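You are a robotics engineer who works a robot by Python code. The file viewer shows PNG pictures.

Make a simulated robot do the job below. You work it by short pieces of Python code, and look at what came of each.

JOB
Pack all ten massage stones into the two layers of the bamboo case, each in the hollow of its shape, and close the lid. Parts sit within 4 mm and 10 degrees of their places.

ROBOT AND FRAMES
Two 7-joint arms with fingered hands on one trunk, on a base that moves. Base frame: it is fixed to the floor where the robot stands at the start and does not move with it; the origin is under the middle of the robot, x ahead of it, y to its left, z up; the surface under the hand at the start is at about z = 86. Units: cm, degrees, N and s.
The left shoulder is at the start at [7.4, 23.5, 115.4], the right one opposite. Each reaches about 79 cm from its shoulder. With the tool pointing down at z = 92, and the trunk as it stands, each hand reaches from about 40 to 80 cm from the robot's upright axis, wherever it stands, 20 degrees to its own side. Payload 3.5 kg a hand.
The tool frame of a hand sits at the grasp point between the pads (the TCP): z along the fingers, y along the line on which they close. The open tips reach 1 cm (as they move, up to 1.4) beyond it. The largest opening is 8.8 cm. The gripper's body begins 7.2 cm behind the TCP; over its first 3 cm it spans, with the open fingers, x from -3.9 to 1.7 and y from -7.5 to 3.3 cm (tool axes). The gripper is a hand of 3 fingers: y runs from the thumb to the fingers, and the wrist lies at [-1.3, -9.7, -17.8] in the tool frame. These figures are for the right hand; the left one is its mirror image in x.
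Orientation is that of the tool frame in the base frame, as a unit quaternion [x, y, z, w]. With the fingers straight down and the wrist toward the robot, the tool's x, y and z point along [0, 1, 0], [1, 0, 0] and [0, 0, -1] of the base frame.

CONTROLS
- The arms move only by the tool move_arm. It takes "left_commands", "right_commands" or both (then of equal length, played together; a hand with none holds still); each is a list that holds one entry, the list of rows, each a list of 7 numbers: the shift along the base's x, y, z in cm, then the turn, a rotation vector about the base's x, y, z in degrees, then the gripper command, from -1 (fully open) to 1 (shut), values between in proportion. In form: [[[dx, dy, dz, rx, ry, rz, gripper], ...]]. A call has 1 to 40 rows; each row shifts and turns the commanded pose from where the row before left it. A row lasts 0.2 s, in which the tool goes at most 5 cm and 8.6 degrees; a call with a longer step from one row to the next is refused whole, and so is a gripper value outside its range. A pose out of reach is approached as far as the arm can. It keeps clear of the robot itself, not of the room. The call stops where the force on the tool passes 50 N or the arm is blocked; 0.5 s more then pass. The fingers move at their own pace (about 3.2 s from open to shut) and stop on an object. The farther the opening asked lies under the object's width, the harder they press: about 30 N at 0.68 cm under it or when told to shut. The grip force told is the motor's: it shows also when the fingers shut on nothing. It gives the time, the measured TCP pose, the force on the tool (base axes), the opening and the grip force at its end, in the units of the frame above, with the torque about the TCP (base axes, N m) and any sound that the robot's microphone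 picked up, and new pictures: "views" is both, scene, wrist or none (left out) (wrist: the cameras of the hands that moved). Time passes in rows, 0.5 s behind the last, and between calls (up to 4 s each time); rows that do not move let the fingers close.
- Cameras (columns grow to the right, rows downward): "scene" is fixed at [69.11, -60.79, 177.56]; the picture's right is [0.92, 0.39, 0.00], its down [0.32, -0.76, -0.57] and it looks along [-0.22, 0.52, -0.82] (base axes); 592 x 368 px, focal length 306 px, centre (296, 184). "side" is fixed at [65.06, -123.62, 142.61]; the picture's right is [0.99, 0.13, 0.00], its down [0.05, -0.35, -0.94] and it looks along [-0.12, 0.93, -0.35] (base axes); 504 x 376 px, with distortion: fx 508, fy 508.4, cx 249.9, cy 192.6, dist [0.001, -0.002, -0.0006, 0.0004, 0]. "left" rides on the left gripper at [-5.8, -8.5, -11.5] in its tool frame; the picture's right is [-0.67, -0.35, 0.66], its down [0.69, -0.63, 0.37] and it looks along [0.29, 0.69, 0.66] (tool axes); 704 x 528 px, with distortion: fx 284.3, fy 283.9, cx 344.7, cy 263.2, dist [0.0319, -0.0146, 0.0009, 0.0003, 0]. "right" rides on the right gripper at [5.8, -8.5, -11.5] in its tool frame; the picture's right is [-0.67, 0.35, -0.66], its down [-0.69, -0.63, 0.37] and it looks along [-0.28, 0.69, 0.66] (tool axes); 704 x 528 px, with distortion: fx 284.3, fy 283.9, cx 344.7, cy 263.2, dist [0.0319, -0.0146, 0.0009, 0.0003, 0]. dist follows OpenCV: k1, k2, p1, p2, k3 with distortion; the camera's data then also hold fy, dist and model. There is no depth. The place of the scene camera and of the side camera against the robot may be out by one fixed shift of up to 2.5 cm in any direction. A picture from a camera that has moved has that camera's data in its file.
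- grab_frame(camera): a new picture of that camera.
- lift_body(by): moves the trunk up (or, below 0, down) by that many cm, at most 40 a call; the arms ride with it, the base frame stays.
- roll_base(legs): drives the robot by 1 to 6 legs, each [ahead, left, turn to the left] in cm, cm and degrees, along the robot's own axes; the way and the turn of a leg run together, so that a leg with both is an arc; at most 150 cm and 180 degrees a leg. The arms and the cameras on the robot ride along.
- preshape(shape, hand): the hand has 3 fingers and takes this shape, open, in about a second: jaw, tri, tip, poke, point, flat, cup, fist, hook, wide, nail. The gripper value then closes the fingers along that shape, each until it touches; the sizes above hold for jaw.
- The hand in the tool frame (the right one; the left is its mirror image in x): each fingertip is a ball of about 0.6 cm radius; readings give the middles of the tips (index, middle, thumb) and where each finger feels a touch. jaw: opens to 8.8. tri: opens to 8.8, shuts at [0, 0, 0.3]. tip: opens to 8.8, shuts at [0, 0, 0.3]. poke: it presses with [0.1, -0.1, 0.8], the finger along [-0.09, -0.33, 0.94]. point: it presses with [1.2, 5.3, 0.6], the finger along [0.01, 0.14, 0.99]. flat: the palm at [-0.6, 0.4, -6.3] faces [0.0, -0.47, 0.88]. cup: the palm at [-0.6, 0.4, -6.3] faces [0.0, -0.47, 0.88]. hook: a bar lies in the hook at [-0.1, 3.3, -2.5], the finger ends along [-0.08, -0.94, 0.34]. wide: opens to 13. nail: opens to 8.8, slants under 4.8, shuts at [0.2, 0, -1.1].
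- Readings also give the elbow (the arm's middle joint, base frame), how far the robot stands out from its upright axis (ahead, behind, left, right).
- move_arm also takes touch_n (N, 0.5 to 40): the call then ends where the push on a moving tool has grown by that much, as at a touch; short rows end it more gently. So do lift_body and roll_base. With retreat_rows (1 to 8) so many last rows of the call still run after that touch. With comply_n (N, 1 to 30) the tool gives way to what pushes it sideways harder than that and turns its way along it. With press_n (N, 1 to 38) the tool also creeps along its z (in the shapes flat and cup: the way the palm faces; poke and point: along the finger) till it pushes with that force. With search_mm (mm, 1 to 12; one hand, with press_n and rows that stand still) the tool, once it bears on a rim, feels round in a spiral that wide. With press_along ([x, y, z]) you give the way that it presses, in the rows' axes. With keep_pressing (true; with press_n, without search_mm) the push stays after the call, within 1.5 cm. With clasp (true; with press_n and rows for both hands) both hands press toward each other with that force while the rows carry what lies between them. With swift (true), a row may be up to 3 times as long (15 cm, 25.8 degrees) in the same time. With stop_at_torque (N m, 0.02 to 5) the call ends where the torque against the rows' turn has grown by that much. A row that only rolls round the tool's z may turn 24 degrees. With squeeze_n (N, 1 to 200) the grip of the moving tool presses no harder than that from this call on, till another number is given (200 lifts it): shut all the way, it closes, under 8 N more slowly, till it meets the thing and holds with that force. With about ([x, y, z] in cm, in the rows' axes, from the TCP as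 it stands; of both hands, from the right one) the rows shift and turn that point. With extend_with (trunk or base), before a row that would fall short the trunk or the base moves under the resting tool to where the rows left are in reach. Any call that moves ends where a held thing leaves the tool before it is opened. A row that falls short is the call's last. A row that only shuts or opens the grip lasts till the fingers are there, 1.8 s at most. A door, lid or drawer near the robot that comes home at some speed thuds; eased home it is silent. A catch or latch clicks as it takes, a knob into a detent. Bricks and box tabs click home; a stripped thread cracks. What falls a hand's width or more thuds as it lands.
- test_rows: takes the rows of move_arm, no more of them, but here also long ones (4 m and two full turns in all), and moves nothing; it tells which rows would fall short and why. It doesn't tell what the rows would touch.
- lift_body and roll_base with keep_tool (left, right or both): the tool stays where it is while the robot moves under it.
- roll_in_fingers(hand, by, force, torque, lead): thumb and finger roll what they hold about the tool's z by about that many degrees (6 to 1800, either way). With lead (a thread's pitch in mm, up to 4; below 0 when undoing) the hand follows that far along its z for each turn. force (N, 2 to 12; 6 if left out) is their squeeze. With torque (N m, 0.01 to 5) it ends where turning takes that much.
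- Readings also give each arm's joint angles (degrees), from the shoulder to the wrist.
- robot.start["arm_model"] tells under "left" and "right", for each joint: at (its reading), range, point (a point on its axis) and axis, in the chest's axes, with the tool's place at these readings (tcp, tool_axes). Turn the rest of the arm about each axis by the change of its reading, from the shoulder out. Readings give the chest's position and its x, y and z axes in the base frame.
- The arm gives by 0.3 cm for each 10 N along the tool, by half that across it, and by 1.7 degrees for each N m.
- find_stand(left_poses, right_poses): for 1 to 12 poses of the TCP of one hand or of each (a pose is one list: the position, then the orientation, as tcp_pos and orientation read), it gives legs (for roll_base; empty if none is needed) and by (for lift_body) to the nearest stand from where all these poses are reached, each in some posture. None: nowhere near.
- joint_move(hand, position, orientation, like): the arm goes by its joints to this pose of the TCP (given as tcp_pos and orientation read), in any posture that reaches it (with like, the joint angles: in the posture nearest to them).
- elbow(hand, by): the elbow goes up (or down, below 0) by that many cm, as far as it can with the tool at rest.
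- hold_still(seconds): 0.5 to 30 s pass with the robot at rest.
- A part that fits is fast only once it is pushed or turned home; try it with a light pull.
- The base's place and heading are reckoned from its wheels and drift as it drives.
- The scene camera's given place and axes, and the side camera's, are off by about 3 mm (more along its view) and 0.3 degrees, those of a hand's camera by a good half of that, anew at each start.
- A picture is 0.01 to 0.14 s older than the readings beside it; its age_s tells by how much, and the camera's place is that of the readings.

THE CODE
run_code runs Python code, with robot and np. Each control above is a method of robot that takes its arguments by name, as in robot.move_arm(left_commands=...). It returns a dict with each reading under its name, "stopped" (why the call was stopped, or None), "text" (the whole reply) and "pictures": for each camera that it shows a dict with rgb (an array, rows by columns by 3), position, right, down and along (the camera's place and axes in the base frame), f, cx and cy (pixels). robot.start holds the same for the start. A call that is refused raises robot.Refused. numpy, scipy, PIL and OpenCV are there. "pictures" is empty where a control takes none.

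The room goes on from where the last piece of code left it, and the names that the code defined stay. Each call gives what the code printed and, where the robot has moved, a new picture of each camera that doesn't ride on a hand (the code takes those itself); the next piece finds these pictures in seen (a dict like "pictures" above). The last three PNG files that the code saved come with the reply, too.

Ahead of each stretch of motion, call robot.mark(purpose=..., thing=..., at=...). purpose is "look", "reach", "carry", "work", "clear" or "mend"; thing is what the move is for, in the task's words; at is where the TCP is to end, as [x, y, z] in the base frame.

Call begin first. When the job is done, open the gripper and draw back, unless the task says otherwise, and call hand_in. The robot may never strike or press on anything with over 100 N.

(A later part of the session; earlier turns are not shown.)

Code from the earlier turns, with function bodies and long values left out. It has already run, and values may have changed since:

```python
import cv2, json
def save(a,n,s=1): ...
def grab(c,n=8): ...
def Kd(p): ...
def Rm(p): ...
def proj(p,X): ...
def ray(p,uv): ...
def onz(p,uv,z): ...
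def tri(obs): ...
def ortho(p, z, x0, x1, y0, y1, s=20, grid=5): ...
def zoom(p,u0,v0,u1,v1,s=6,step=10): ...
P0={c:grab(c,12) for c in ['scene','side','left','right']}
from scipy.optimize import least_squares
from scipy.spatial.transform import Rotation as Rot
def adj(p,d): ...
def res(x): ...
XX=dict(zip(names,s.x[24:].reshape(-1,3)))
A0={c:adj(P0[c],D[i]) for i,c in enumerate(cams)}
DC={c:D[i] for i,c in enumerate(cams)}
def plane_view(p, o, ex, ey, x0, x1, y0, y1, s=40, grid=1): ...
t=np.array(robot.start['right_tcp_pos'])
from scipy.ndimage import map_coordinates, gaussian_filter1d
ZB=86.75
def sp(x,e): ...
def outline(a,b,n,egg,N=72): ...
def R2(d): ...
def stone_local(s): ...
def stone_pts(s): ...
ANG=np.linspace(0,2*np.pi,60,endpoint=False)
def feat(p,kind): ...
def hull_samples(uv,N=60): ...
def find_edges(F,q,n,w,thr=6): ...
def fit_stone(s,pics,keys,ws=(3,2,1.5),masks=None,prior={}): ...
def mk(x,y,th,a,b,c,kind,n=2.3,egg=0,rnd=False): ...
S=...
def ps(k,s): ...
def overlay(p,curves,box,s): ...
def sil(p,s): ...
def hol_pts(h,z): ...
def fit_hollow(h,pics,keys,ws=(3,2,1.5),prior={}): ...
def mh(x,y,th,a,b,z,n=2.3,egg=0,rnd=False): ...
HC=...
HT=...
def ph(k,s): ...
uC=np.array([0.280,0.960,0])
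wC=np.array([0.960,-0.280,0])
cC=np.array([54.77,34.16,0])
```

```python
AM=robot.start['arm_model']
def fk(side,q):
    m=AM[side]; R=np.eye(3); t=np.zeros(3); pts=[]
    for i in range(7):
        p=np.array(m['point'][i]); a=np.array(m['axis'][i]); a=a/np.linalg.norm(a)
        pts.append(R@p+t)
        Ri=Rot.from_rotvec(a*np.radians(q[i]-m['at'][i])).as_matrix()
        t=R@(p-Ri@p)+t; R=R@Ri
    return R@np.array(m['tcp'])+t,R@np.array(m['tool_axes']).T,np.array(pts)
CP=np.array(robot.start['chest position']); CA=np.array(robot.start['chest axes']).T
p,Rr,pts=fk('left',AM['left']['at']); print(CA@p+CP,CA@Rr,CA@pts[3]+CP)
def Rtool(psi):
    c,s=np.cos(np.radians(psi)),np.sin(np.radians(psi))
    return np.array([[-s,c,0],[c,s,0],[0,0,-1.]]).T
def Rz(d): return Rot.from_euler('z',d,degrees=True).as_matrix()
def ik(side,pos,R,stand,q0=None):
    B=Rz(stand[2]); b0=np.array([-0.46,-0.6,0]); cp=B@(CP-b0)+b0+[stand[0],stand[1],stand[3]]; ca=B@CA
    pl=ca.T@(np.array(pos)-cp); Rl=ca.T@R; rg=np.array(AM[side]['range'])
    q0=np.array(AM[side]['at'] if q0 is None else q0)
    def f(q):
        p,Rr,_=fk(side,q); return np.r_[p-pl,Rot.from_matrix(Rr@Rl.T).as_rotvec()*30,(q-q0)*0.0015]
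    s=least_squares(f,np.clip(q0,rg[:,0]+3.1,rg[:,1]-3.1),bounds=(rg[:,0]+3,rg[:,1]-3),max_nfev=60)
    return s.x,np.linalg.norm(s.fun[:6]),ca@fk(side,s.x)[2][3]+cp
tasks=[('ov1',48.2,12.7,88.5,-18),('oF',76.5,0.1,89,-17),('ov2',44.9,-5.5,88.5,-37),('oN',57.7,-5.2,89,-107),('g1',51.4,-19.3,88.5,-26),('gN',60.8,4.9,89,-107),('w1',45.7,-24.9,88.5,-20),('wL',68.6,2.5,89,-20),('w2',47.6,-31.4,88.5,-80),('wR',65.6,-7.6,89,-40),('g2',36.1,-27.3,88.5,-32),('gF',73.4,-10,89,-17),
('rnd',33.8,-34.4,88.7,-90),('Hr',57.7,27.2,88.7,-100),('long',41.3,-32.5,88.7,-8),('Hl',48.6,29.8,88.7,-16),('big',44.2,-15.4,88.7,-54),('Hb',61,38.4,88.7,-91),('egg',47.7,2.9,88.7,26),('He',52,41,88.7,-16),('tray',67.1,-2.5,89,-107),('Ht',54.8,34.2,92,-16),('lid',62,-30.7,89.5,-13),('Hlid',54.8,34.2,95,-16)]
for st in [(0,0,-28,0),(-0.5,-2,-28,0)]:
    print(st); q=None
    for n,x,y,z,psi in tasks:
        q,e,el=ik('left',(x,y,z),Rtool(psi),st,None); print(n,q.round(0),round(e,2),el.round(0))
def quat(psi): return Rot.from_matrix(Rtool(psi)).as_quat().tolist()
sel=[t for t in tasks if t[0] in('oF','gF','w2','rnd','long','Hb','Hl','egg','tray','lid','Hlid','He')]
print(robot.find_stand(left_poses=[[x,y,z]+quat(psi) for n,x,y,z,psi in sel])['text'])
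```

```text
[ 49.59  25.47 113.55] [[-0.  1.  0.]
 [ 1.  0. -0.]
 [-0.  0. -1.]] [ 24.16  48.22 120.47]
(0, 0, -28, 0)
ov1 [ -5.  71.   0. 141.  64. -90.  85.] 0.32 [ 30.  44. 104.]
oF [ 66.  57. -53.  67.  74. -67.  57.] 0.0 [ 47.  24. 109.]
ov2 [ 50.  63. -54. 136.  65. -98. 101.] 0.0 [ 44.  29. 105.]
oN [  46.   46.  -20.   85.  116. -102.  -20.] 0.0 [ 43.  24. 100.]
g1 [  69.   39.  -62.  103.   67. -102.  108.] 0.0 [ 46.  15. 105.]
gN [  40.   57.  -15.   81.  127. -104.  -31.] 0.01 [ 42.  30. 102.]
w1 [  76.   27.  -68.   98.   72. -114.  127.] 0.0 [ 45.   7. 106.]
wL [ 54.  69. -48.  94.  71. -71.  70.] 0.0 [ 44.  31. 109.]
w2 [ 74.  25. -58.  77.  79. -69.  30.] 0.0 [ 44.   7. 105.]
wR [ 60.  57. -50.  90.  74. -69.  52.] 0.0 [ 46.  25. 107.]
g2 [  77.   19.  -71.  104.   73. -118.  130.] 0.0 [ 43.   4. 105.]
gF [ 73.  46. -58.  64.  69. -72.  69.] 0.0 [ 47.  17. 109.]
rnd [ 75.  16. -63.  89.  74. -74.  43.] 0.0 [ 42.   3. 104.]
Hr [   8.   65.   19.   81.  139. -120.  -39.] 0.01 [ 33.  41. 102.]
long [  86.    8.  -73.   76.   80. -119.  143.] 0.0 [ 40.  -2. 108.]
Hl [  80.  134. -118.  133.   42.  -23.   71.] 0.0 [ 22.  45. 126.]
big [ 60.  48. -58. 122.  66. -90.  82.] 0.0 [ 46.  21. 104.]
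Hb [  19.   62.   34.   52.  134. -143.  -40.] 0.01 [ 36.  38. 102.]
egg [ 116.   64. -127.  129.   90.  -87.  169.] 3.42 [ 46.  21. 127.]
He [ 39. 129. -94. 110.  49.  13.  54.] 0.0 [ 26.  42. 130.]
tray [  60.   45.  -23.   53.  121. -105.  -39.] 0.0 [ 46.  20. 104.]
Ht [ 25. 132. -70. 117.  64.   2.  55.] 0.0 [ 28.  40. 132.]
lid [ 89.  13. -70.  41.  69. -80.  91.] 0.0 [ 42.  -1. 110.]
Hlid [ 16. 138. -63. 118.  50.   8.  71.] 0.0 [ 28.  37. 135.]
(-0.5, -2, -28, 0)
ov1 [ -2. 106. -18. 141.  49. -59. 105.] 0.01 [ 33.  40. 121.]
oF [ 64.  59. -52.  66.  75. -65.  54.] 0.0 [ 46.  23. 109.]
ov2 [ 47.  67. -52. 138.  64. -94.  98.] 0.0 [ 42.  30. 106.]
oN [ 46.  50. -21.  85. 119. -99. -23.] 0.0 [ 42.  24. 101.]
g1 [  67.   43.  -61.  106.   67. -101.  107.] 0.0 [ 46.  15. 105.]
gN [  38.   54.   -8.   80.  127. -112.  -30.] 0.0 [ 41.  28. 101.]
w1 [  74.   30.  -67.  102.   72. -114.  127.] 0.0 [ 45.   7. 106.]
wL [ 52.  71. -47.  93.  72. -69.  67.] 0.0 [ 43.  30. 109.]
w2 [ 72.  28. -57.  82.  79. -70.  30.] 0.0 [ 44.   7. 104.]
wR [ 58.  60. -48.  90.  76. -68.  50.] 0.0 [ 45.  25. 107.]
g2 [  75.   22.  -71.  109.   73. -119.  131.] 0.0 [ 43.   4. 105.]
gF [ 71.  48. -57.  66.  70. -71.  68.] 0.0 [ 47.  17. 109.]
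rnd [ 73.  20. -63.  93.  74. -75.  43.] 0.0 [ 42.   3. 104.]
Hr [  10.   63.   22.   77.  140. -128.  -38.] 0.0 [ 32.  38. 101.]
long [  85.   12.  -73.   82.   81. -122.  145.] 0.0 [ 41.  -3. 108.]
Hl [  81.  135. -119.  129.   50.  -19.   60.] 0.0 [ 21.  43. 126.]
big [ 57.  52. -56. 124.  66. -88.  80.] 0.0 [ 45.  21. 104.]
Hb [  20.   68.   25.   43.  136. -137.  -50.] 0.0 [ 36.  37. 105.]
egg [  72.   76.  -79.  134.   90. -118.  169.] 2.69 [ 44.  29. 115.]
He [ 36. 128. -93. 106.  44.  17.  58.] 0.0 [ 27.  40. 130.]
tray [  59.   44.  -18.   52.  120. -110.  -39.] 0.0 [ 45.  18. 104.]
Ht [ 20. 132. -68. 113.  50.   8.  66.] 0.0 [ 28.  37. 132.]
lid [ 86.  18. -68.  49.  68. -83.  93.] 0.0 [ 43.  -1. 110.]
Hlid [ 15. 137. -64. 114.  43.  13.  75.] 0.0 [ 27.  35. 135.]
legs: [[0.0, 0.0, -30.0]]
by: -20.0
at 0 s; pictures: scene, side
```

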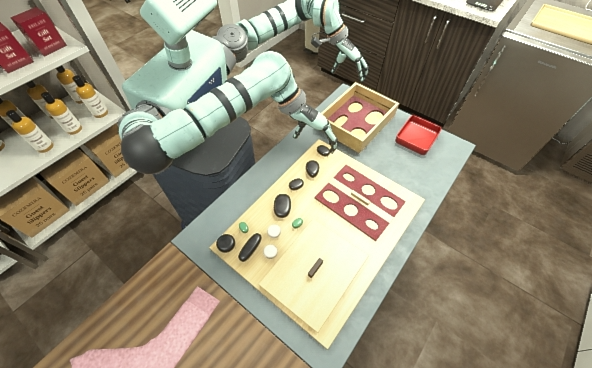

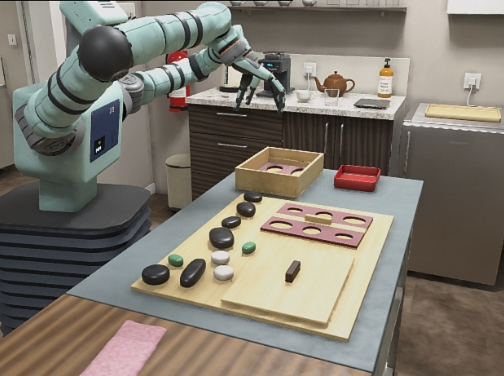

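```python
def Rt(psi,tilt=0):
    # tilt about the closing axis (tool y); >0 leans the wrist toward tool -x
    return Rtool(psi)@Rot.from_euler('y',tilt,degrees=True).as_matrix()
def dry(seq,turn,shift=(0,0)):
    b0=np.array([-0.46,-0.6,0]); B=Rz(-turn)
    p=np.array(robot.start['left_tcp_pos']); R=Rot.from_quat(robot.start['left_orientation']).as_matrix(); rows=[];lab=[]
    for n,x,y,z,psi,tl in seq:
        for dz in (8,0,8):
            q=B@(np.array([x-shift[0],y-shift[1],z+dz])-b0)+b0; Q=B@Rt(psi,tl)
            rows.append(list(q-p)+list(Rot.from_matrix(Q@R.T).as_rotvec(degrees=True))+[-1]); p,R=q,Q; lab.append(n)
    r=robot.test_rows(left_commands=[[[float(v) for v in w] for w in rows]])
    print(turn,shift,{i*3+1:s[0] for i,s in enumerate(seq)}); print('   ',r['text'].replace('\n',' | '))
T={t[0]:t+(0,) for t in tasks}
T['egg']=('egg',47.7,2.9,88.7,-64,0); T['He']=('He',52,41,88.7,-106,0)
for turn,sh in((-22,(-0.7,-3)),(-26,(0,0)),(-29,(0,0))):
    dry([T[k] for k in 'ov1 oF ov2 oN g1 gN w2 wR'.split()],turn,sh)
    dry([T[k] for k in 'g2 gF rnd Hr long'.split()],turn,sh)
    dry([T[k] for k in 'long Hl big Hb egg He'.split()],turn,sh)
    dry([T[k] for k in 'He tray Ht lid Hlid'.split()],turn,sh)
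```

```text
-22 (-0.7, -3) {1: 'ov1', 4: 'oF', 7: 'ov2', 10: 'oN', 13: 'g1', 16: 'gN', 19: 'w2', 22: 'wR'}
    every row is in reach | left fingertips at the last pose, as now bent (base frame): [[67.3, 18.7, 97.0], [67.8, 20.0, 96.9], [58.1, 22.2, 97.1]]
-22 (-0.7, -3) {1: 'g2', 4: 'gF', 7: 'rnd', 10: 'Hr', 13: 'long'}
    every row is in reach | left fingertips at the last pose, as now bent (base frame): [[54.5, -10.9, 96.7], [54.2, -9.5, 96.6], [44.8, -12.8, 96.8]]
-22 (-0.7, -3) {1: 'long', 4: 'Hl', 7: 'big', 10: 'Hb', 13: 'egg', 16: 'He'}
    left hand would fall short: row 4, 16, 18 (row 4: joint 4, 6 at its end (1 is at the shoulder); short by 25.3 cm and 3.0 degrees; another posture of the arm reaches the last pose; with extend_with the robot looks for a place from which the rows are in reach) | left fingertips at the last pose, as now bent (base frame): [[32.0, 55.7, 96.7], [33.4, 55.7, 96.6], [31.5, 65.6, 96.8]]
-22 (-0.7, -3) {1: 'He', 4: 'tray', 7: 'Ht', 10: 'lid', 13: 'Hlid'}
    left hand would fall short: row 1, 3, 4 (row 1: joint 5 at its end (1 is at the shoulder); short by 3.1 cm and 7.0 degrees; another posture of the arm reaches the last pose; with extend_with the robot looks for a place from which the rows are in reach) | left fingertips at the last pose, as now bent (base frame): [[42.1, 55.4, 103.0], [42.0, 56.8, 102.9], [32.2, 54.8, 103.1]]
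-26 (0, 0) {1: 'ov1', 4: 'oF', 7: 'ov2', 10: 'oN', 13: 'g1', 16: 'gN', 19: 'w2', 22: 'wR'}
    every row is in reach | left fingertips at the last pose, as now bent (base frame): [[66.5, 20.3, 97.0], [66.9, 21.7, 96.9], [57.0, 23.2, 97.1]]
-26 (0, 0) {1: 'g2', 4: 'gF', 7: 'rnd', 10: 'Hr', 13: 'long'}
    every row is in reach | left fingertips at the last pose, as now bent (base frame): [[55.7, -10.0, 96.7], [55.4, -8.6, 96.6], [46.2, -12.6, 96.8]]
-26 (0, 0) {1: 'long', 4: 'Hl', 7: 'big', 10: 'Hb', 13: 'egg', 16: 'He'}
    left hand would fall short: row 4, 5, 6, 7, 16, 18 (row 4: joint 4 at its end (1 is at the shoulder); short by 29.6 cm and 4.0 degrees; another posture of the arm reaches the last pose; with extend_with the robot looks for a place from which the rows are in reach) | left fingertips at the last pose, as now bent (base frame): [[28.7, 54.8, 96.7], [30.1, 55.0, 96.6], [27.5, 64.6, 96.8]]
-26 (0, 0) {1: 'He', 4: 'tray', 7: 'Ht', 10: 'lid', 13: 'Hlid'}
    left hand would fall short: row 2, 3, 4, 5, 6, 7 (row 2: joint 1, 3, 5 at its end (1 is at the shoulder); short by 7.8 cm and 0.0 degrees; another posture of the arm reaches the last pose; with extend_with the robot looks for a place from which the rows are in reach) | left fingertips at the last pose, as now bent (base frame): [[38.7, 55.2, 103.0], [38.6, 56.6, 102.9], [28.9, 54.0, 103.1]]
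-29 (0, 0) {1: 'ov1', 4: 'oF', 7: 'ov2', 10: 'oN', 13: 'g1', 16: 'gN', 19: 'w2', 22: 'wR'}
    left hand would fall short: row 4, 5, 6, 7, 8, 10, 11, 12, 13, 14, 15, 16, 17, 18, 19, 20, 21, 22, 23, 24 (row 4: joint 1, 2 at its end (1 is at the shoulder); short by 5.6 cm and 0.0 degrees; another posture of the arm reaches the last pose; with extend_with the robot looks for a place from which the rows are in reach) | left fingertips at the last pose, as now bent (base frame): [[65.3, 23.8, 97.0], [65.7, 25.2, 96.9], [55.7, 26.2, 97.1]]
-29 (0, 0) {1: 'g2', 4: 'gF', 7: 'rnd', 10: 'Hr', 13: 'long'}
    every row is in reach | left fingertips at the last pose, as now bent (base frame): [[56.2, -7.0, 96.7], [55.8, -5.7, 96.6], [46.7, -10.1, 96.8]]
-29 (0, 0) {1: 'long', 4: 'Hl', 7: 'big', 10: 'Hb', 13: 'egg', 16: 'He'}
    left hand would fall short: row 4, 5, 6, 7, 16, 18 (row 4: joint 4 at its end (1 is at the shoulder); short by 32.2 cm and 4.0 degrees; another posture of the arm reaches the last pose; with extend_with the robot looks for a place from which the rows are in reach) | left fingertips at the last pose, as now bent (base frame): [[25.7, 56.3, 96.7], [27.1, 56.5, 96.6], [24.0, 66.0, 96.8]]
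-29 (0, 0) {1: 'He', 4: 'tray', 7: 'Ht', 10: 'lid', 13: 'Hlid'}
    left hand would fall short: row 2, 4, 5, 6, 7 (row 2: joint 2, 3 at its end (1 is at the shoulder); short by 1.2 cm and 0.0 degrees; another posture of the arm reaches the last pose; with extend_with the robot looks for a place from which the rows are in reach) | left fingertips at the last pose, as now bent (base frame): [[35.8, 57.2, 103.0], [35.5, 58.6, 102.9], [26.0, 55.5, 103.1]]
at 0 s; pictures: scene, side
```

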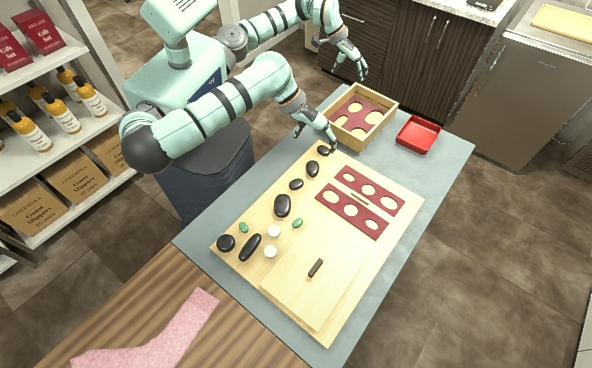

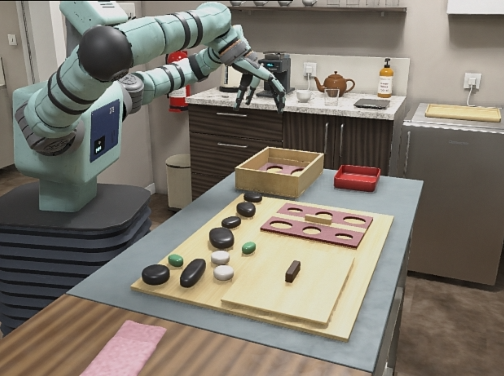

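```python
def dry(seq,turn,shift=(0,0),up=0):
    b0=np.array([-0.46,-0.6,0]); B=Rz(-turn); sh=np.array([7.4,23.5])
    p=np.array(robot.start['left_tcp_pos']); R=Rot.from_quat(robot.start['left_orientation']).as_matrix(); rows=[];lab={}
    def add(q,Q):
        nonlocal p,R
        rows.append(list(q-p)+list(Rot.from_matrix(Q@R.T).as_rotvec(degrees=True))+[-1]); p,R=q,Q
    for n,x,y,z,psi,tl in seq:
        for j,dz in enumerate((8,0,8)):
            q=B@(np.array([x-shift[0],y-shift[1],z+dz-up])-b0)+b0; Q=B@Rt(psi,tl)
            if j==0 and np.linalg.norm(q-p)>30:
                p0,R0=p.copy(),R.copy()
                for t in (0.33,0.66):
                    m=p0+(q-p0)*t; d=m[:2]-sh; r=np.linalg.norm(d)
                    if r<44: m[:2]=sh+d/r*44; add(m,Rot.from_rotvec(Rot.from_matrix(Q@R0.T).as_rotvec()*t).as_matrix()@R0)
            if j==0: lab[len(rows)+1]=n
            add(q,Q)
    r=robot.test_rows(left_commands=[[[float(v) for v in w] for w in rows]])
    print(lab,'\n    ',r['text'].split('\n')[0][:190])
T['eggA']=('eggA',47.7,2.9,88.7,26,0); T['HeA']=('HeA',52,41,88.7,-16,0)
T['eggB']=('eggB',47.7,2.9,88.7,26,12); T['HeB']=('HeB',52,41,88.7,-16,12)
T['eggC']=('eggC',47.7,2.9,88.7,26,-12); T['HeC']=('HeC',52,41,88.7,-16,-12)
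for turn,sh,up in((-16,(1,-4.5),0),(-19,(0.5,-3),0),(-19,(0.5,-3),4)):
    print('=====',turn,sh,up)
    for s_ in ['ov1 oF ov2 oN g1 gN w2 wR','g2 gF rnd Hr long','long Hl big Hb egg He','big Hb eggA HeA','big Hb eggB HeB','big Hb eggC HeC','Hb tray Ht lid Hlid']:
        dry([T[k] for k in s_.split()],turn,sh,up)
```

```text
===== -16 (1, -4.5) 0
{1: 'ov1', 5: 'oF', 8: 'ov2', 11: 'oN', 14: 'g1', 17: 'gN', 20: 'w2', 23: 'wR'} 
     every row is in reach
{3: 'g2', 6: 'gF', 9: 'rnd', 14: 'Hr', 19: 'long'} 
     every row is in reach
Traceback (most recent call last):
  File "code11", line 26, in <module>
    dry([T[k] for k in s_.split()],turn,sh,up)
    ~~~^^^^^^^^^^^^^^^^^^^^^^^^^^^^^^^^^^^^^^^
  File "code11", line 18, in dry
    r=robot.test_rows(left_commands=[[[float(v) for v in w] for w in rows]])
Refused: row 29 goes too far
at 0 s; pictures: scene, side
```

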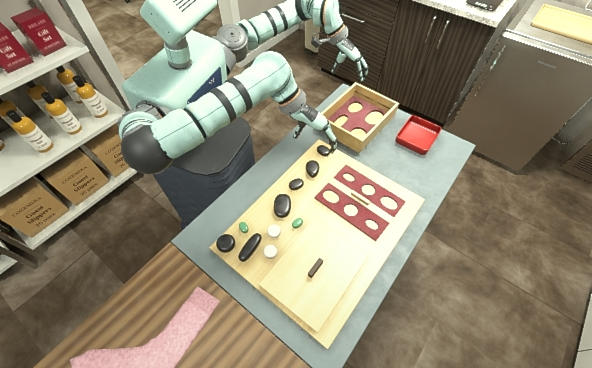

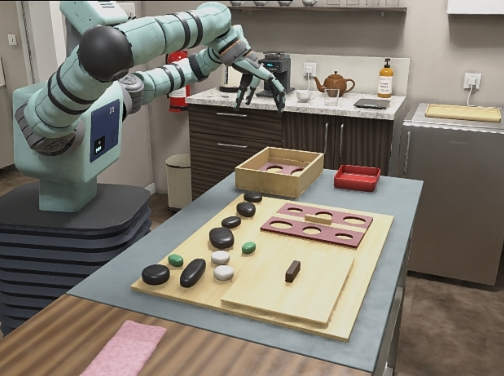

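```python
for turn,sh,up in((-16,(1,-4.5),0),(-19,(0.5,-3),0)):
    print('=====',turn,sh,up)
    for s_ in ['long Hl big Hb','big Hb egg He','big Hb eggA HeA','big Hb eggB HeB','big Hb eggC HeC','Hb tray Ht lid Hlid']:
        try: dry([T[k] for k in s_.split()],turn,sh,up)
        except robot.Refused as e: print(e)
```

```text
===== -16 (1, -4.5) 0
{2: 'long', 7: 'Hl', 12: 'big', 17: 'Hb'} 
     every row is in reach
{1: 'big', 6: 'Hb', 11: 'egg', 16: 'He'} 
     left hand would fall short: row 16, 18 (row 16: joint 5 at its end (1 is at the shoulder); short by 3.0 cm and 4.0 degrees; another posture of the arm reaches the last pose; with extend_with
{1: 'big', 6: 'Hb', 11: 'eggA', 16: 'HeA'} 
     left hand would fall short: row 12 (row 12: joint 7 at its end (1 is at the shoulder); short by 3.3 cm and 0.0 degrees; another posture of the arm reaches the last pose; with extend_with the
{1: 'big', 6: 'Hb', 11: 'eggB', 16: 'HeB'} 
     every row is in reach
{1: 'big', 6: 'Hb', 11: 'eggC', 16: 'HeC'} 
     left hand would fall short: row 11, 12, 13 (row 11: joint 7 at its end (1 is at the shoulder); short by 0.7 cm and 2.0 degrees; another posture of the arm reaches the last pose; with extend_
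{2: 'Hb', 5: 'tray', 8: 'Ht', 12: 'lid', 16: 'Hlid'} 
     left hand would fall short: row 12 (row 12: the arm would meet the other arm; short by 0.3 cm and 0.0 degrees; another posture of the arm reaches the last pose; with extend_with the robot lo
===== -19 (0.5, -3) 0
{2: 'long', 7: 'Hl', 12: 'big', 17: 'Hb'} 
     every row is in reach
{1: 'big', 6: 'Hb', 11: 'egg', 16: 'He'} 
     left hand would fall short: row 16, 18 (row 16: joint 5 at its end (1 is at the shoulder); short by 2.9 cm and 4.0 degrees; another posture of the arm reaches the last pose; with extend_with
{1: 'big', 6: 'Hb', 11: 'eggA', 16: 'HeA'} 
     left hand would fall short: row 12 (row 12: joint 7 at its end (1 is at the shoulder); short by 4.3 cm and 0.0 degrees; another posture of the arm reaches the last pose; with extend_with the
{1: 'big', 6: 'Hb', 11: 'eggB', 16: 'HeB'} 
     every row is in reach
{1: 'big', 6: 'Hb', 11: 'eggC', 16: 'HeC'} 
     left hand would fall short: row 11, 12, 13 (row 11: joint 7 at its end (1 is at the shoulder); short by 1.0 cm and 2.0 degrees; another posture of the arm reaches the last pose; with extend_
{2: 'Hb', 5: 'tray', 9: 'Ht', 13: 'lid', 17: 'Hlid'} 
     every row is in reach
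at 0 s; pictures: scene, side
```

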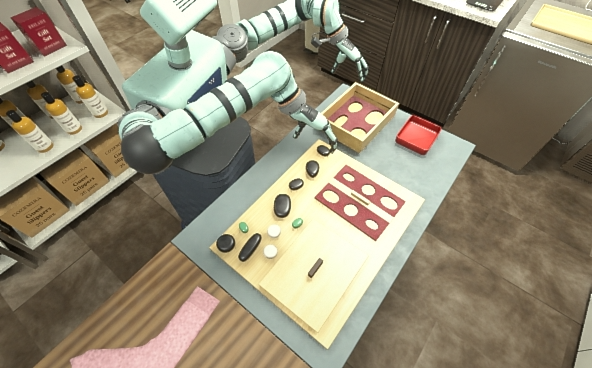

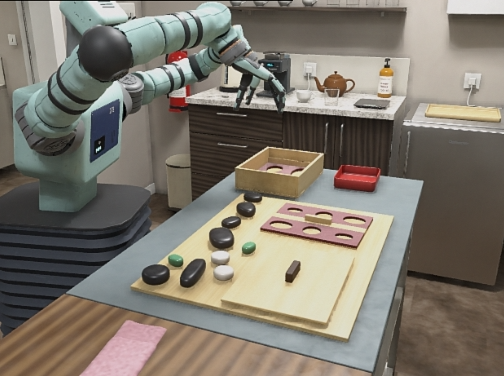

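```python
robot.mark(purpose='reach',thing='massage stones',at=[55.8,5.2,113.2])
r=robot.roll_base(legs=[[0.9,-4.4,-17.3]])
print(r['text']); last=r
P1={c:grab(c,8) for c in ['scene','side','left','right']}
save(P1['left']['rgb'],'a.png',2); save(P1['right']['rgb'],'b.png',2)
```

```text
time_s: 1.9
left_tcp_pos: [55.53, 5.22, 113.16]
left_orientation: [0.805, 0.594, -0.001, -0.002]
left_force: [-1.4, -0.1, 0.4]
left_torque: [0.0, -0.03, 0.03]
left_gripper_width: 8.76
left_finger_force: 0.0
left_shape: jaw
left_fingertips: [[-0.47, 4.88, 0.23], [0.92, 4.93, 0.28], [0.01, -5.03, 0.08]]
left_joint angles: [80.9, 79.3, -40.0, 115.4, 112.5, -109.0, 89.1]
left_elbow: [37.72, 34.37, 120.62]
right_tcp_pos: [46.73, -30.92, 118.93]
right_orientation: [0.805, 0.594, -0.001, -0.002]
right_force: [0.1, 0.0, 0.0]
right_torque: [0.0, 0.05, -0.02]
right_gripper_width: 8.76
right_finger_force: 0.1
right_shape: jaw
right_fingertips: [[0.51, 4.9, 0.23], [-0.92, 5.01, 0.34], [-0.06, -4.97, 0.13]]
right_joint angles: [126.4, 62.7, -84.8, 101.5, -119.2, 95.2, -141.2]
right_elbow: [16.28, -48.67, 133.03]
trunk travel left (down, up): [-22.3, 23.2]
robot x, y, heading: [0.18, -4.29, -17.4]
stands out: [58.7, 25.7, 55.1, 44.3]
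chest position: [1.79, -4.83, 114.59]
chest axes: [[0.9451, -0.2926, -0.1455], [0.2958, 0.9553, 0.0002], [0.1389, -0.0432, 0.9894]]
at 2 s; pictures: scene, side, a.png, b.png
```

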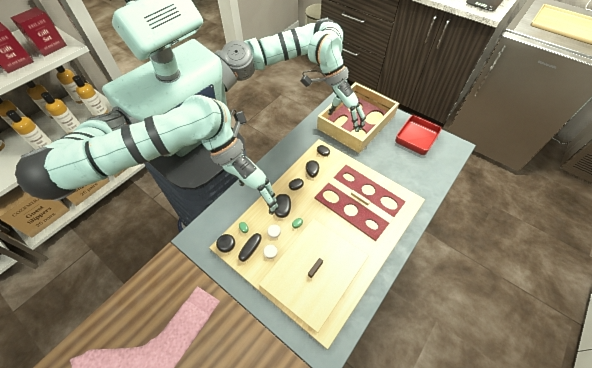

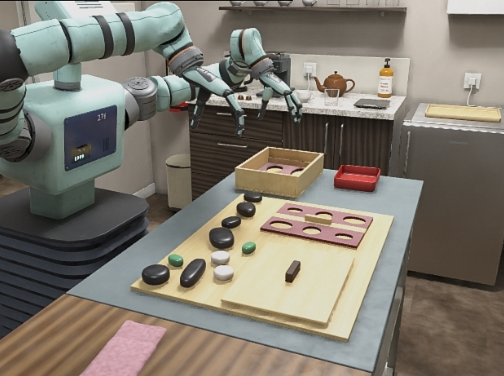

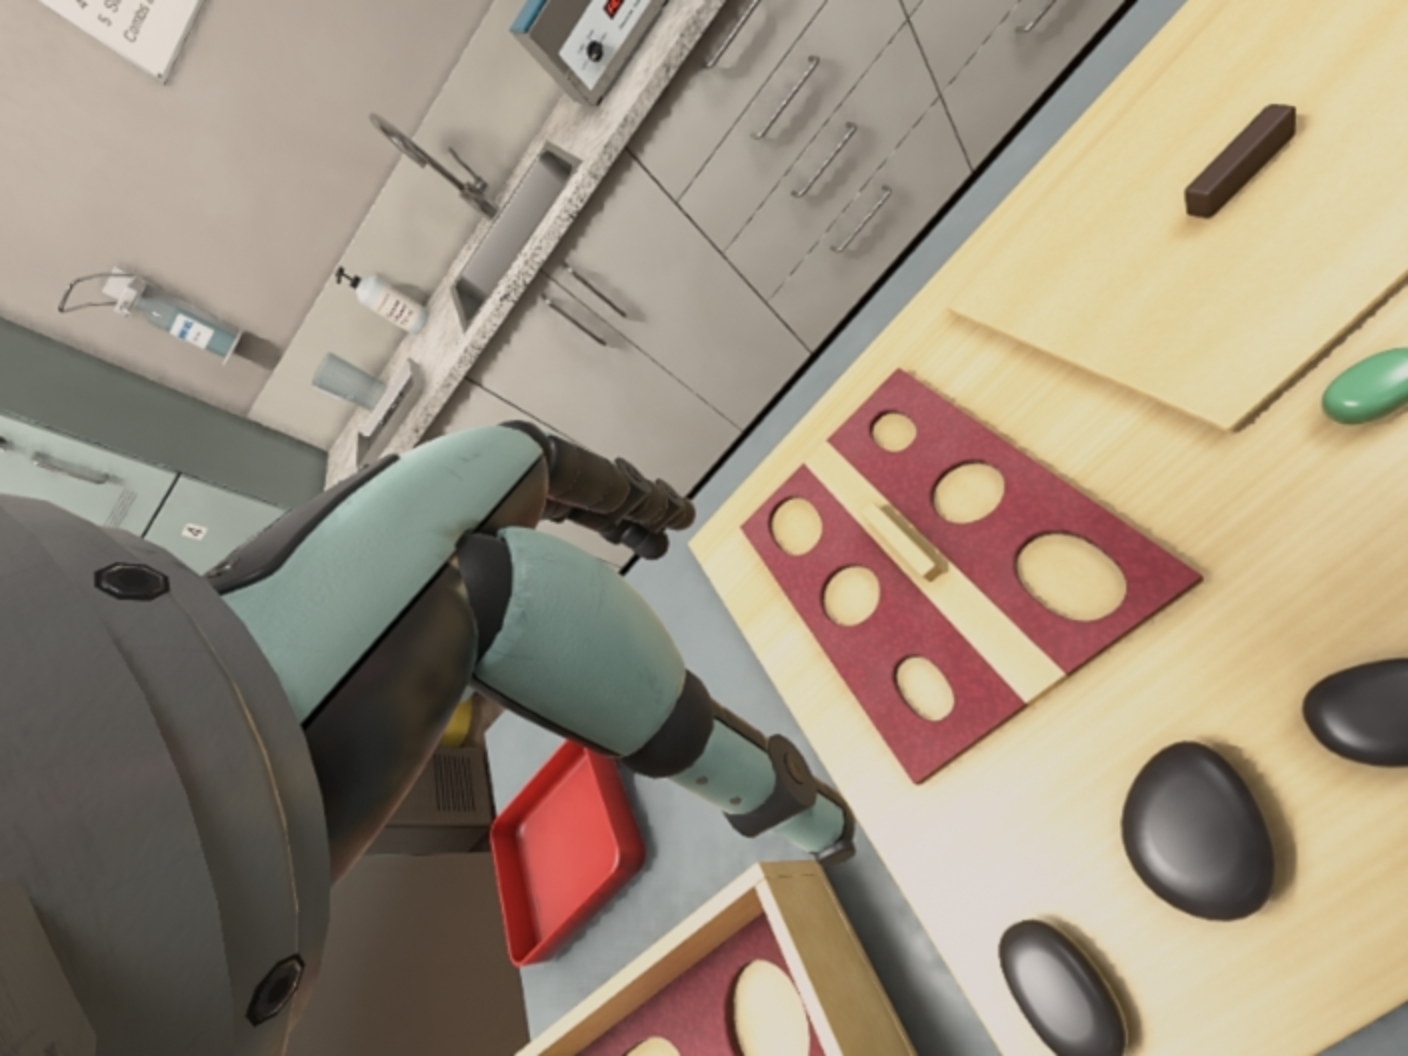

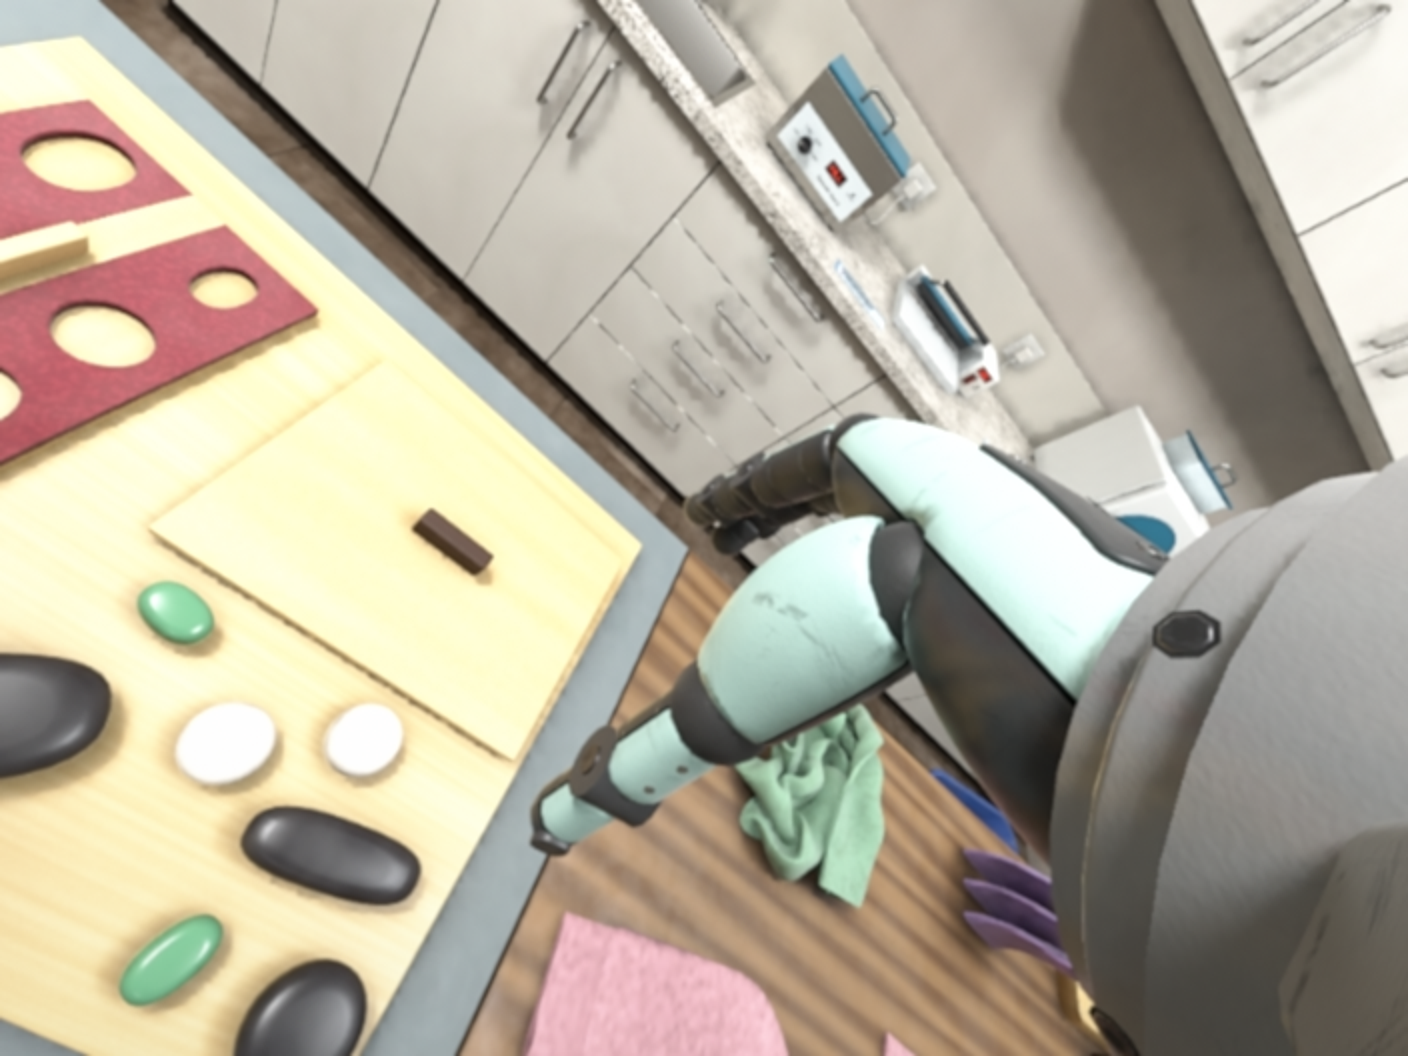

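```python
MOUNT={c:np.r_[Rm(P0[c])@DC[c][:3],Rm(P0[c])@DC[c][3:]] for c in('left','right')}
def cor(p,m=None):
    c=p['name']
    if c in MOUNT:
        m=MOUNT[c] if m is None else m; R=Rm(p); return adj(p,np.r_[R.T@m[:3],R.T@m[3:]])
    return adj(p,DC[c])
A1={c:cor(P1[c]) for c in P1}
pairs=[]
for c,ks in (('left',['ov1','egg','ov2']),('right',['g1','w1','w2','long','g2','rnd'])):
    for k in ks:
        s=fit_stone(S[k],[A1[c]],['x','y'],ws=(4,2,1.5)); print(c,k,np.array([s['x']-S[k]['x'],s['y']-S[k]['y']]),round(s['rms'],2)); pairs.append((S[k]['x'],S[k]['y'],s['x'],s['y']))
for c,ks in (('left',list(HT)),('right',['oF','gF','wR'])):
    for k in ks:
        s=fit_hollow(HT[k],[A1[c]],['x','y'],ws=(4,2,1.5)); print(c,k,np.array([s['x']-HT[k]['x'],s['y']-HT[k]['y']]),round(s['rms'],2),s['ne']); pairs.append((HT[k]['x'],HT[k]['y'],s['x'],s['y']))
pairs=np.array(pairs)
s=least_squares(lambda d:(pairs[:,:2]@R2(d[2]).T+d[:2]-pairs[:,2:]).ravel(),[0,0,0]); print(s.x,s.fun.std()); DRIFT=s.x
```

```text
left ov1 [-0.14  0.31] 0.47
left egg [-0.13  0.27] 0.2
left ov2 [-0.08  0.32] 0.1
right g1 [0.2  0.35] 0.1
right w1 [0.22 0.28] 0.21
right w2 [0.28 0.28] 0.14
right long [0.34 0.13] 0.67
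right g2 [0.25 0.03] 0.42
right rnd [ 0.37 -0.05] 0.15
left oF [-0.04  0.43] 0.1 60
left wL [-0.07  0.42] 0.1 60
left gN [-0.11  0.38] 0.1 60
left gF [-0.   0.4] 0.1 60
left wR [-0.04  0.35] 0.1 60
left oN [-0.06  0.34] 0.13 60
right oF [0.09 0.44] 0.13 59
right gF [0.17 0.4 ] 0.2 60
right wR [0.14 0.36] 0.14 60
[-0.02 -0.24  0.55] 0.06970038116631432
at 2 s; pictures: none, as the robot has not moved
```

```python
import copy,time
def mv2(o,d):
    o=dict(o); o['x'],o['y']=R2(d[2])@[o['x'],o['y']]+d[:2]; o['th']+=d[2]; return o
def drift_cam(p,d):
    q=dict(p); R=Rz(d[2]); q['position']=R@p['position']+[d[0],d[1],0]
    for k in('right','down','along'): q[k]=R@p[k]
    return q
for HH in (S,HC,HT):
    for k in HH: HH[k]=mv2(HH[k],DRIFT)
XX={k:Rz(DRIFT[2])@v+[DRIFT[0],DRIFT[1],0] for k,v in XX.items()}
for c in P0: P0[c]['old']=True
G=dict(left=MOUNT['left'].copy(),right=MOUNT['right'].copy(),scene=DC['scene'].copy(),side=DC['side'].copy(),drift=DRIFT.copy())
def cor(p,g=None):
    g=G if g is None else g; c=p['name']
    if c in('left','right'):
        m=g[c]; R=Rm(p); q=adj(p,np.r_[R.T@m[:3],R.T@m[3:]])
        return drift_cam(q,g['drift']) if p.get('old') else q
    return drift_cam(adj(p,g[c]),g['drift'])
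def edges_stone(s,p,w=1.5):
    uv=proj(p,stone_pts(s))
    if uv.min()<-300 or uv.max()>1200: return None
    sc=max(1,np.ptp(uv,axis=0).mean()/25)
    q,n=hull_samples(uv,40); e,ok=find_edges(feat(p,s['kind']),q,n,w*sc)
    if 'mask' in p:
        ii=np.clip(np.round(e).astype(int),0,[p['rgb'].shape[1]-1,p['rgb'].shape[0]-1]); ok&=p['mask'][ii[:,1],ii[:,0]]==0
    return (e[ok],n[ok]) if ok.sum()>8 else None
def edges_hollow(h,p,w=1.5):
    a=proj(p,hol_pts(h,h['z'])); b=proj(p,hol_pts(h,h['z']-h['d']))
    if a.min()<-300 or a.max()>1200: return None
    ar,it=cv2.intersectConvexConvex(cv2.convexHull(a.astype(np.float32)),cv2.convexHull(b.astype(np.float32)))
    if it is None: return None
    uv=it.reshape(-1,2); sc=max(1,np.ptp(uv,axis=0).mean()/30)
    q,n=hull_samples(uv,40); rgb=p['rgb'].astype(np.float32); H,W=rgb.shape[:2]
    e,ok=find_edges(-rgb[...,1],q,n,w*sc,12)
    def col(x):
        ii=np.clip(np.round(x).astype(int),0,[W-1,H-1]); return rgb[ii[:,1],ii[:,0]]
    gap=np.maximum((a@n.T).max(0)-(e*n).sum(1),0); co=col(e+n*(gap[:,None]+2.5)); ci=col(e-n*2.5)
    ok&=(co[:,0]>co[:,1]*1.2)&(co[:,2]>co[:,1]*0.88)&(ci[:,1]>120)&(ci[:,0]>ci[:,1])
    if 'mask' in p:
        ii=np.clip(np.round(e).astype(int),0,[W-1,H-1]); ok&=p['mask'][ii[:,1],ii[:,0]]==0
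    return (e[ok],n[ok]) if ok.sum()>8 else None
def res_obj(o,p,e,n):
    if 'kind' in o: return (proj(p,stone_pts(o))@n.T).max(0)-(e*n).sum(1)
    ds=[]
    for z in (o['z'],o['z']-o['d']):
        c=proj(p,hol_pts(o,z)); tg=np.roll(c,-1,0)-c; nn=np.c_[tg[:,1],-tg[:,0]]; nn/=np.linalg.norm(nn,axis=1)[:,None]
        nn*=np.sign(((c-c.mean(0))*nn).sum(1))[:,None]; ds.append((e@nn.T-(c*nn).sum(1)).max(1))
    return np.maximum(*ds)
from scipy.sparse import lil_matrix
def bundle(views,verbose=True):
    # views: list of (raw picture, [object names]); objects: 'S.x','C.x','T.x'
    DD={'S':S,'C':HC,'T':HT}; obs=[]
    for i,(p,ns) in enumerate(views):
        q=cor(p)
        for nme in ns:
            o=DD[nme[0]][nme[2:]]; E=(edges_stone if nme[0]=='S' else edges_hollow)(o,q,2)
            if E: obs.append((i,nme)+E)
    par={}; 
    def P_(key,v):
        if key not in par: par[key]=(len(par),v)
        return par[key][0]
    gi={c:[P_((c,j),G[c][j]) for j in range(len(G[c]))] for c in G}
    vi={i:[P_(('v',i,j),0) for j in range(6)] for i,(p,_) in enumerate(views) if p['name'] in('left','right')}
    oi={}
    for nme in sorted({o[1] for o in obs}):
        o=DD[nme[0]][nme[2:]]; typ=nme[:3] if nme[0]=='T' else nme.rstrip('12'); d={}
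        for k in ['x','y']+([] if o['round'] else ['th']): d[k]=P_((nme,k),o[k])
        for k in ['a']+([] if o['round'] else ['b','n'])+(['egg'] if 'egg' in nme else [])+(['c','m'] if nme[0]=='S' else []): d[k]=P_((typ,k,'t'),o[k])
        if o['round']: d['b']=d['a']
        if nme[0]=='S': d['z0']=P_('z0',o.get('z0',ZB))
        else: d['z']=P_((nme[0],'z'),o['z']); d['d']=P_((nme[0],'d'),o['d'])
        oi[nme]=d
    x0=np.array([v for _,v in par.values()],float)
    def get(x,nme):
        o=dict(DD[nme[0]][nme[2:]]); o.update({k:x[j] for k,j in oi[nme].items()})
        if 'egg' not in nme: o['egg']=0
        return o
    pri=[(j,0.17) for c in('left','right') for j in gi[c]]+[(j,1.5) for c in('scene','side') for j in gi[c][:3]]+[(j,0.3) for c in('scene','side') for j in gi[c][3:]]+[(j,0.04) for v in vi.values() for j in v[:3]]+[(j,0.1) for v in vi.values() for j in v[3:]]
    def f(x):
        g={c:x[gi[c]] for c in gi}; Q=[cor(p,g) for p,_ in views]
        for i in vi: Q[i]=adj(Q[i],x[vi[i]])
        Ob={n_:get(x,n_) for n_ in oi}; PT={n_:stone_pts(o) for n_,o in Ob.items() if n_[0]=='S'}
        r=np.concatenate([((proj(Q[i],PT[n_])@n.T).max(0)-(e*n).sum(1)) if n_[0]=='S' else res_obj(Ob[n_],Q[i],e,n) for i,n_,e,n in obs])
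        r=np.sign(r)*np.sqrt(2*0.09*(np.sqrt(1+r*r/0.09)-1))
        return np.r_[r/0.8,[x[j]/s for j,s in pri]]
    N=sum(len(o[2]) for o in obs); J=lil_matrix((N+len(pri),len(x0))); a=0
    for i,n_,e,n in obs:
        for j in gi[views[i][0]['name']]+gi['drift']+vi.get(i,[])+list(oi[n_].values()): J[a:a+len(e),j]=1
        a+=len(e)
    for k,(j,_) in enumerate(pri): J[N+k,j]=1
    r=least_squares(f,x0,jac_sparsity=J,x_scale='jac',max_nfev=12)
    for c in G: G[c]=r.x[gi[c]]
    for n_ in oi: DD[n_[0]][n_[2:]]=get(r.x,n_)
    if verbose:
        print('med',np.median(np.abs(r.fun[:N]))*0.8)
        for c in G: print(c,G[c])
        for i in vi: print('view',i,r.x[vi[i]])
        for n_ in oi: (ps if n_[0]=='S' else ph)(n_,{k:v for k,v in DD[n_[0]][n_[2:]].items() if k not in('rms','ne')})
aS=['S.'+k for k in S]; aT=['T.'+k for k in HT]; aC=['C.'+k for k in HC]
HC['egg'].update(z=87.58,d=0.85,a=3.8,b=2.65,egg=0.22,th=-105.8)
VIEWS=[(P0['scene'],aS+aT+aC),(P0['side'],aS+aT),(P0['left'],['S.ov1']+aT+aC),(P0['right'],['S.egg','S.ov2','S.big','S.g1','S.w1','S.w2']+aT),(P1['left'],['S.ov1','S.egg','S.ov2','S.g1']+aT),(P1['right'],['S.big','S.g1','S.w1','S.w2','S.long','S.g2','S.rnd','T.oF','T.gF','T.wR'])]
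t0=time.time(); bundle(VIEWS,False); bundle(VIEWS); print(time.time()-t0)
```

```text
med 0.10070787396024972
left [-0.02 -0.    0.06  0.06  0.1   0.13]
right [ 0.03  0.03 -0.07  0.09  0.06  0.02]
scene [ 0.32  0.03 -1.28 -0.27  0.09  0.31]
side [ 0.68 -0.02 -0.97 -0.04  0.09  0.13]
drift [-0.04 -0.05  0.36]
view 2 [-0.01 -0.    0.01 -0.02  0.04 -0.07]
view 3 [ 0.01  0.    0.01 -0.01 -0.08 -0.01]
view 4 [ 0.01 -0.   -0.01  0.02 -0.02  0.02]
view 5 [-0.01  0.   -0.    0.03  0.03  0.02]
C.big x=60.56 y=38.43 th=-105.87 a=4.48 b=3.01 z=87.93 d=0.76 n=2.47 egg=0.00
C.egg x=51.56 y=40.99 th=-106.86 a=3.67 b=2.66 z=87.93 d=0.76 n=2.01 egg=0.20
C.long x=48.35 y=29.89 th=-105.96 a=5.06 b=1.93 z=87.93 d=0.76 n=2.80 egg=0.00
C.rnd x=57.37 y=27.32 th=0.55 a=3.01 b=3.01 z=87.93 d=0.76 n=2.00 egg=0.00
S.big x=44.26 y=-15.10 th=-68.28 a=4.33 b=2.86 c=1.45 n=2.50 egg=0.00 m=3.15 z0=86.99
S.egg x=47.71 y=3.07 th=-63.81 a=3.56 b=2.45 c=1.46 n=2.03 egg=0.23 m=2.75 z0=86.99
S.g1 x=51.45 y=-18.93 th=64.52 a=1.96 b=1.26 c=1.15 n=2.31 egg=0.00 m=2.78 z0=86.99
S.g2 x=36.35 y=-27.24 th=-33.80 a=1.96 b=1.26 c=1.15 n=2.31 egg=0.00 m=2.78 z0=86.99
S.long x=41.58 y=-32.32 th=82.54 a=4.94 b=1.75 c=1.43 n=2.83 egg=0.00 m=3.18 z0=86.99
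S.ov1 x=48.10 y=12.91 th=-18.55 a=2.76 b=1.96 c=1.22 n=2.33 egg=0.00 m=2.48 z0=86.99
S.ov2 x=44.94 y=-5.27 th=53.74 a=2.76 b=1.96 c=1.22 n=2.33 egg=0.00 m=2.48 z0=86.99
S.rnd x=34.12 y=-34.25 th=0.55 a=2.84 b=2.84 c=1.46 n=2.00 egg=0.00 m=3.13 z0=86.99
S.w1 x=45.80 y=-24.51 th=0.55 a=2.11 b=2.11 c=1.17 n=2.00 egg=0.00 m=2.79 z0=86.99
S.w2 x=47.81 y=-31.05 th=0.55 a=2.11 b=2.11 c=1.17 n=2.00 egg=0.00 m=2.79 z0=86.99
T.gF x=73.39 y=-9.60 th=-16.91 a=2.15 b=1.44 z=88.03 d=0.52 n=2.25 egg=0.00
T.gN x=60.72 y=5.18 th=-16.85 a=2.15 b=1.44 z=88.03 d=0.52 n=2.25 egg=0.00
T.oF x=76.41 y=0.52 th=-16.28 a=2.95 b=2.14 z=88.03 d=0.52 n=2.25 egg=0.00
T.oN x=57.71 y=-4.94 th=-17.60 a=2.95 b=2.14 z=88.03 d=0.52 n=2.25 egg=0.00
T.wL x=68.56 y=2.85 th=0.55 a=2.29 b=2.29 z=88.03 d=0.52 n=2.00 egg=0.00
T.wR x=65.55 y=-7.26 th=0.55 a=2.29 b=2.29 z=88.03 d=0.52 n=2.00 egg=0.00
11.316487073898315
at 2 s; pictures: none, as the robot has not moved
```

```python
from scipy.spatial.transform import Slerp
def gcmd(w): return float(np.clip(1-2*w/8.8,-1,1))
def pose(side='left'): return np.array(last[side+'_tcp_pos'],float),Rot.from_quat(last[side+'_orientation']).as_matrix()
def plan(wps,R1=None,g0=None,g1=None,side='left',rad=6,vmax=4.5,acc=1.1,rot_win=(0.0,1.0),g_at=0.0,start=None,v0=0.6,v1=0.6):
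    # rounded polyline; rot_win and g_at are distances in cm from the start / from the end
    p0,R0=pose(side) if start is None else start
    W=[p0]+[np.array(w,float) for w in wps]; pts=[W[0]]
    for i in range(1,len(W)-1):
        a,b,c=W[i-1],W[i],W[i+1]; la,lc=np.linalg.norm(b-a),np.linalg.norm(c-b)
        rr=rad[i-1] if np.ndim(rad) else rad
        s=b+(a-b)/la*min(rr,la*0.5); e=b+(c-b)/lc*min(rr,lc*0.5)
        pts+=[(1-t)**2*s+2*t*(1-t)*b+t*t*e for t in np.linspace(0,1,15)]
    pts.append(W[-1]); pts=np.array(pts)
    d=np.r_[0,np.cumsum(np.linalg.norm(np.diff(pts,axis=0),axis=1)+1e-9)]; L=d[-1]
    s=np.linspace(0,L,600); Pp=np.stack([np.interp(s,d,pts[:,j]) for j in range(3)],1)
    rv=np.zeros(3) if R1 is None else Rot.from_matrix(R1@R0.T).as_rotvec(degrees=True)
    a0,a1=(rot_win[0],L-rot_win[1]) if L>sum(rot_win)+0.5 else (0,L)
    u=np.clip((s-a0)/(a1-a0),0,1); u=0.6*u+0.4*u*u*(3-2*u)
    ds=s[1]; v=np.minimum(vmax,7.8/np.maximum(np.gradient(u,s)*np.linalg.norm(rv),1e-6))
    v[0]=min(v[0],v0); v[-1]=min(v[-1],v1)
    for i in range(1,600): v[i]=min(v[i],np.sqrt(v[i-1]**2+2*acc*ds))
    for i in range(598,-1,-1): v[i]=min(v[i],np.sqrt(v[i+1]**2+2*acc*ds))
    t=np.r_[0,np.cumsum(ds/np.minimum(v[1:],v[:-1]))]; n=int(np.ceil(t[-1]))
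    sk=np.interp(np.linspace(0,t[-1],n+1),t,s)
    Pk=np.stack([np.interp(sk,s,Pp[:,j]) for j in range(3)],1); uk=np.interp(sk,s,u)
    g0=GR[side] if g0 is None else g0; g1=g0 if g1 is None else g1
    return [[float(x) for x in np.r_[Pk[i+1]-Pk[i],rv*(uk[i+1]-uk[i]),g1 if sk[i]>=g_at else g0]] for i in range(n)]
GR={'left':-1.0,'right':-1.0}
def brief(r):
    print('t',r['time_s'],'stop',r['stopped'],'| pos',r['left_tcp_pos'],'F',r['left_force'],'T',r['left_torque'],'w',r['left_gripper_width'],'ff',r['left_finger_force'],'\n   tips',r['left_fingertips'],'q',r['left_joint angles'],'el',r['left_elbow'])
    for k in r:
        if k not in robot.start: print('   ',k,r[k])
def go(rows,**kw):
    global last
    last=robot.move_arm(left_commands=[rows],**kw); GR['left']=rows[-1][6]; brief(last); return last
def ok(rows):
    t=robot.test_rows(left_commands=[rows])['text'].split('\n')[0]
    if 'every row' not in t: print(t)
    return 'every row' in t
def shot(n=5):
    p=grab('left',n); p['tcp'],p['R']=pose(); p['tips']=np.array(last['left_fingertips']); return p
s=S['ov1']; tgt=[s['x'],s['y'],93.0]
L=plan([[s['x'],s['y'],98],tgt],Rt(s['th']),g1=gcmd(7.0))
Rr=plan([[30,-60,117]],Rt(-50),side='right')
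print(len(L),len(Rr))
n=max(len(L),len(Rr)); 
if len(L)<n: L=plan([[s['x'],s['y'],98],tgt],Rt(s['th']),g1=gcmd(7.0),vmax=3.0)
n=max(len(L),len(Rr)); L+=[[0]*6+[L[-1][6]]]*(n-len(L)); Rr+=[[0]*6+[-1]]*(n-len(Rr))
t=robot.test_rows(left_commands=[L],right_commands=[Rr])['text']; print(t)
if 'short' not in t:
    robot.mark(purpose='reach',thing='small black oval massage stone',at=[s['x'],s['y'],88.6])
    go(L,right_commands=[Rr]); p=shot(); save(p['rgb'],'a.png',2)
```

```text
9 11
every row is in reach
left fingertips at the last pose, as now bent (base frame): [[52.4, 10.8, 93.0], [53.0, 12.1, 92.9], [43.2, 14.4, 93.1]]
right fingertips at the last pose, as now bent (base frame): [[33.5, -63.3, 117.0], [32.5, -64.3, 116.9], [26.7, -56.0, 117.1]]
t 5.2 stop None | pos [47.88, 12.77, 93.4] F [-0.7, -0.3, -0.4] T [0.03, 0.0, -0.03] w 6.82 ff 0.0 
   tips [[-0.58, 4.15, 0.35], [0.89, 4.09, 0.29], [-0.04, -4.11, 0.2]] q [36.0, 98.6, -38.5, 139.8, 69.3, -66.7, 87.7] el [28.16, 42.43, 118.63]
    left joints allow a turn about the tool's z of [140.0, -50.0]
    right joints allow a turn about the tool's z of [120.0, -20.0]
at 5 s; pictures: scene, side, a.png
```

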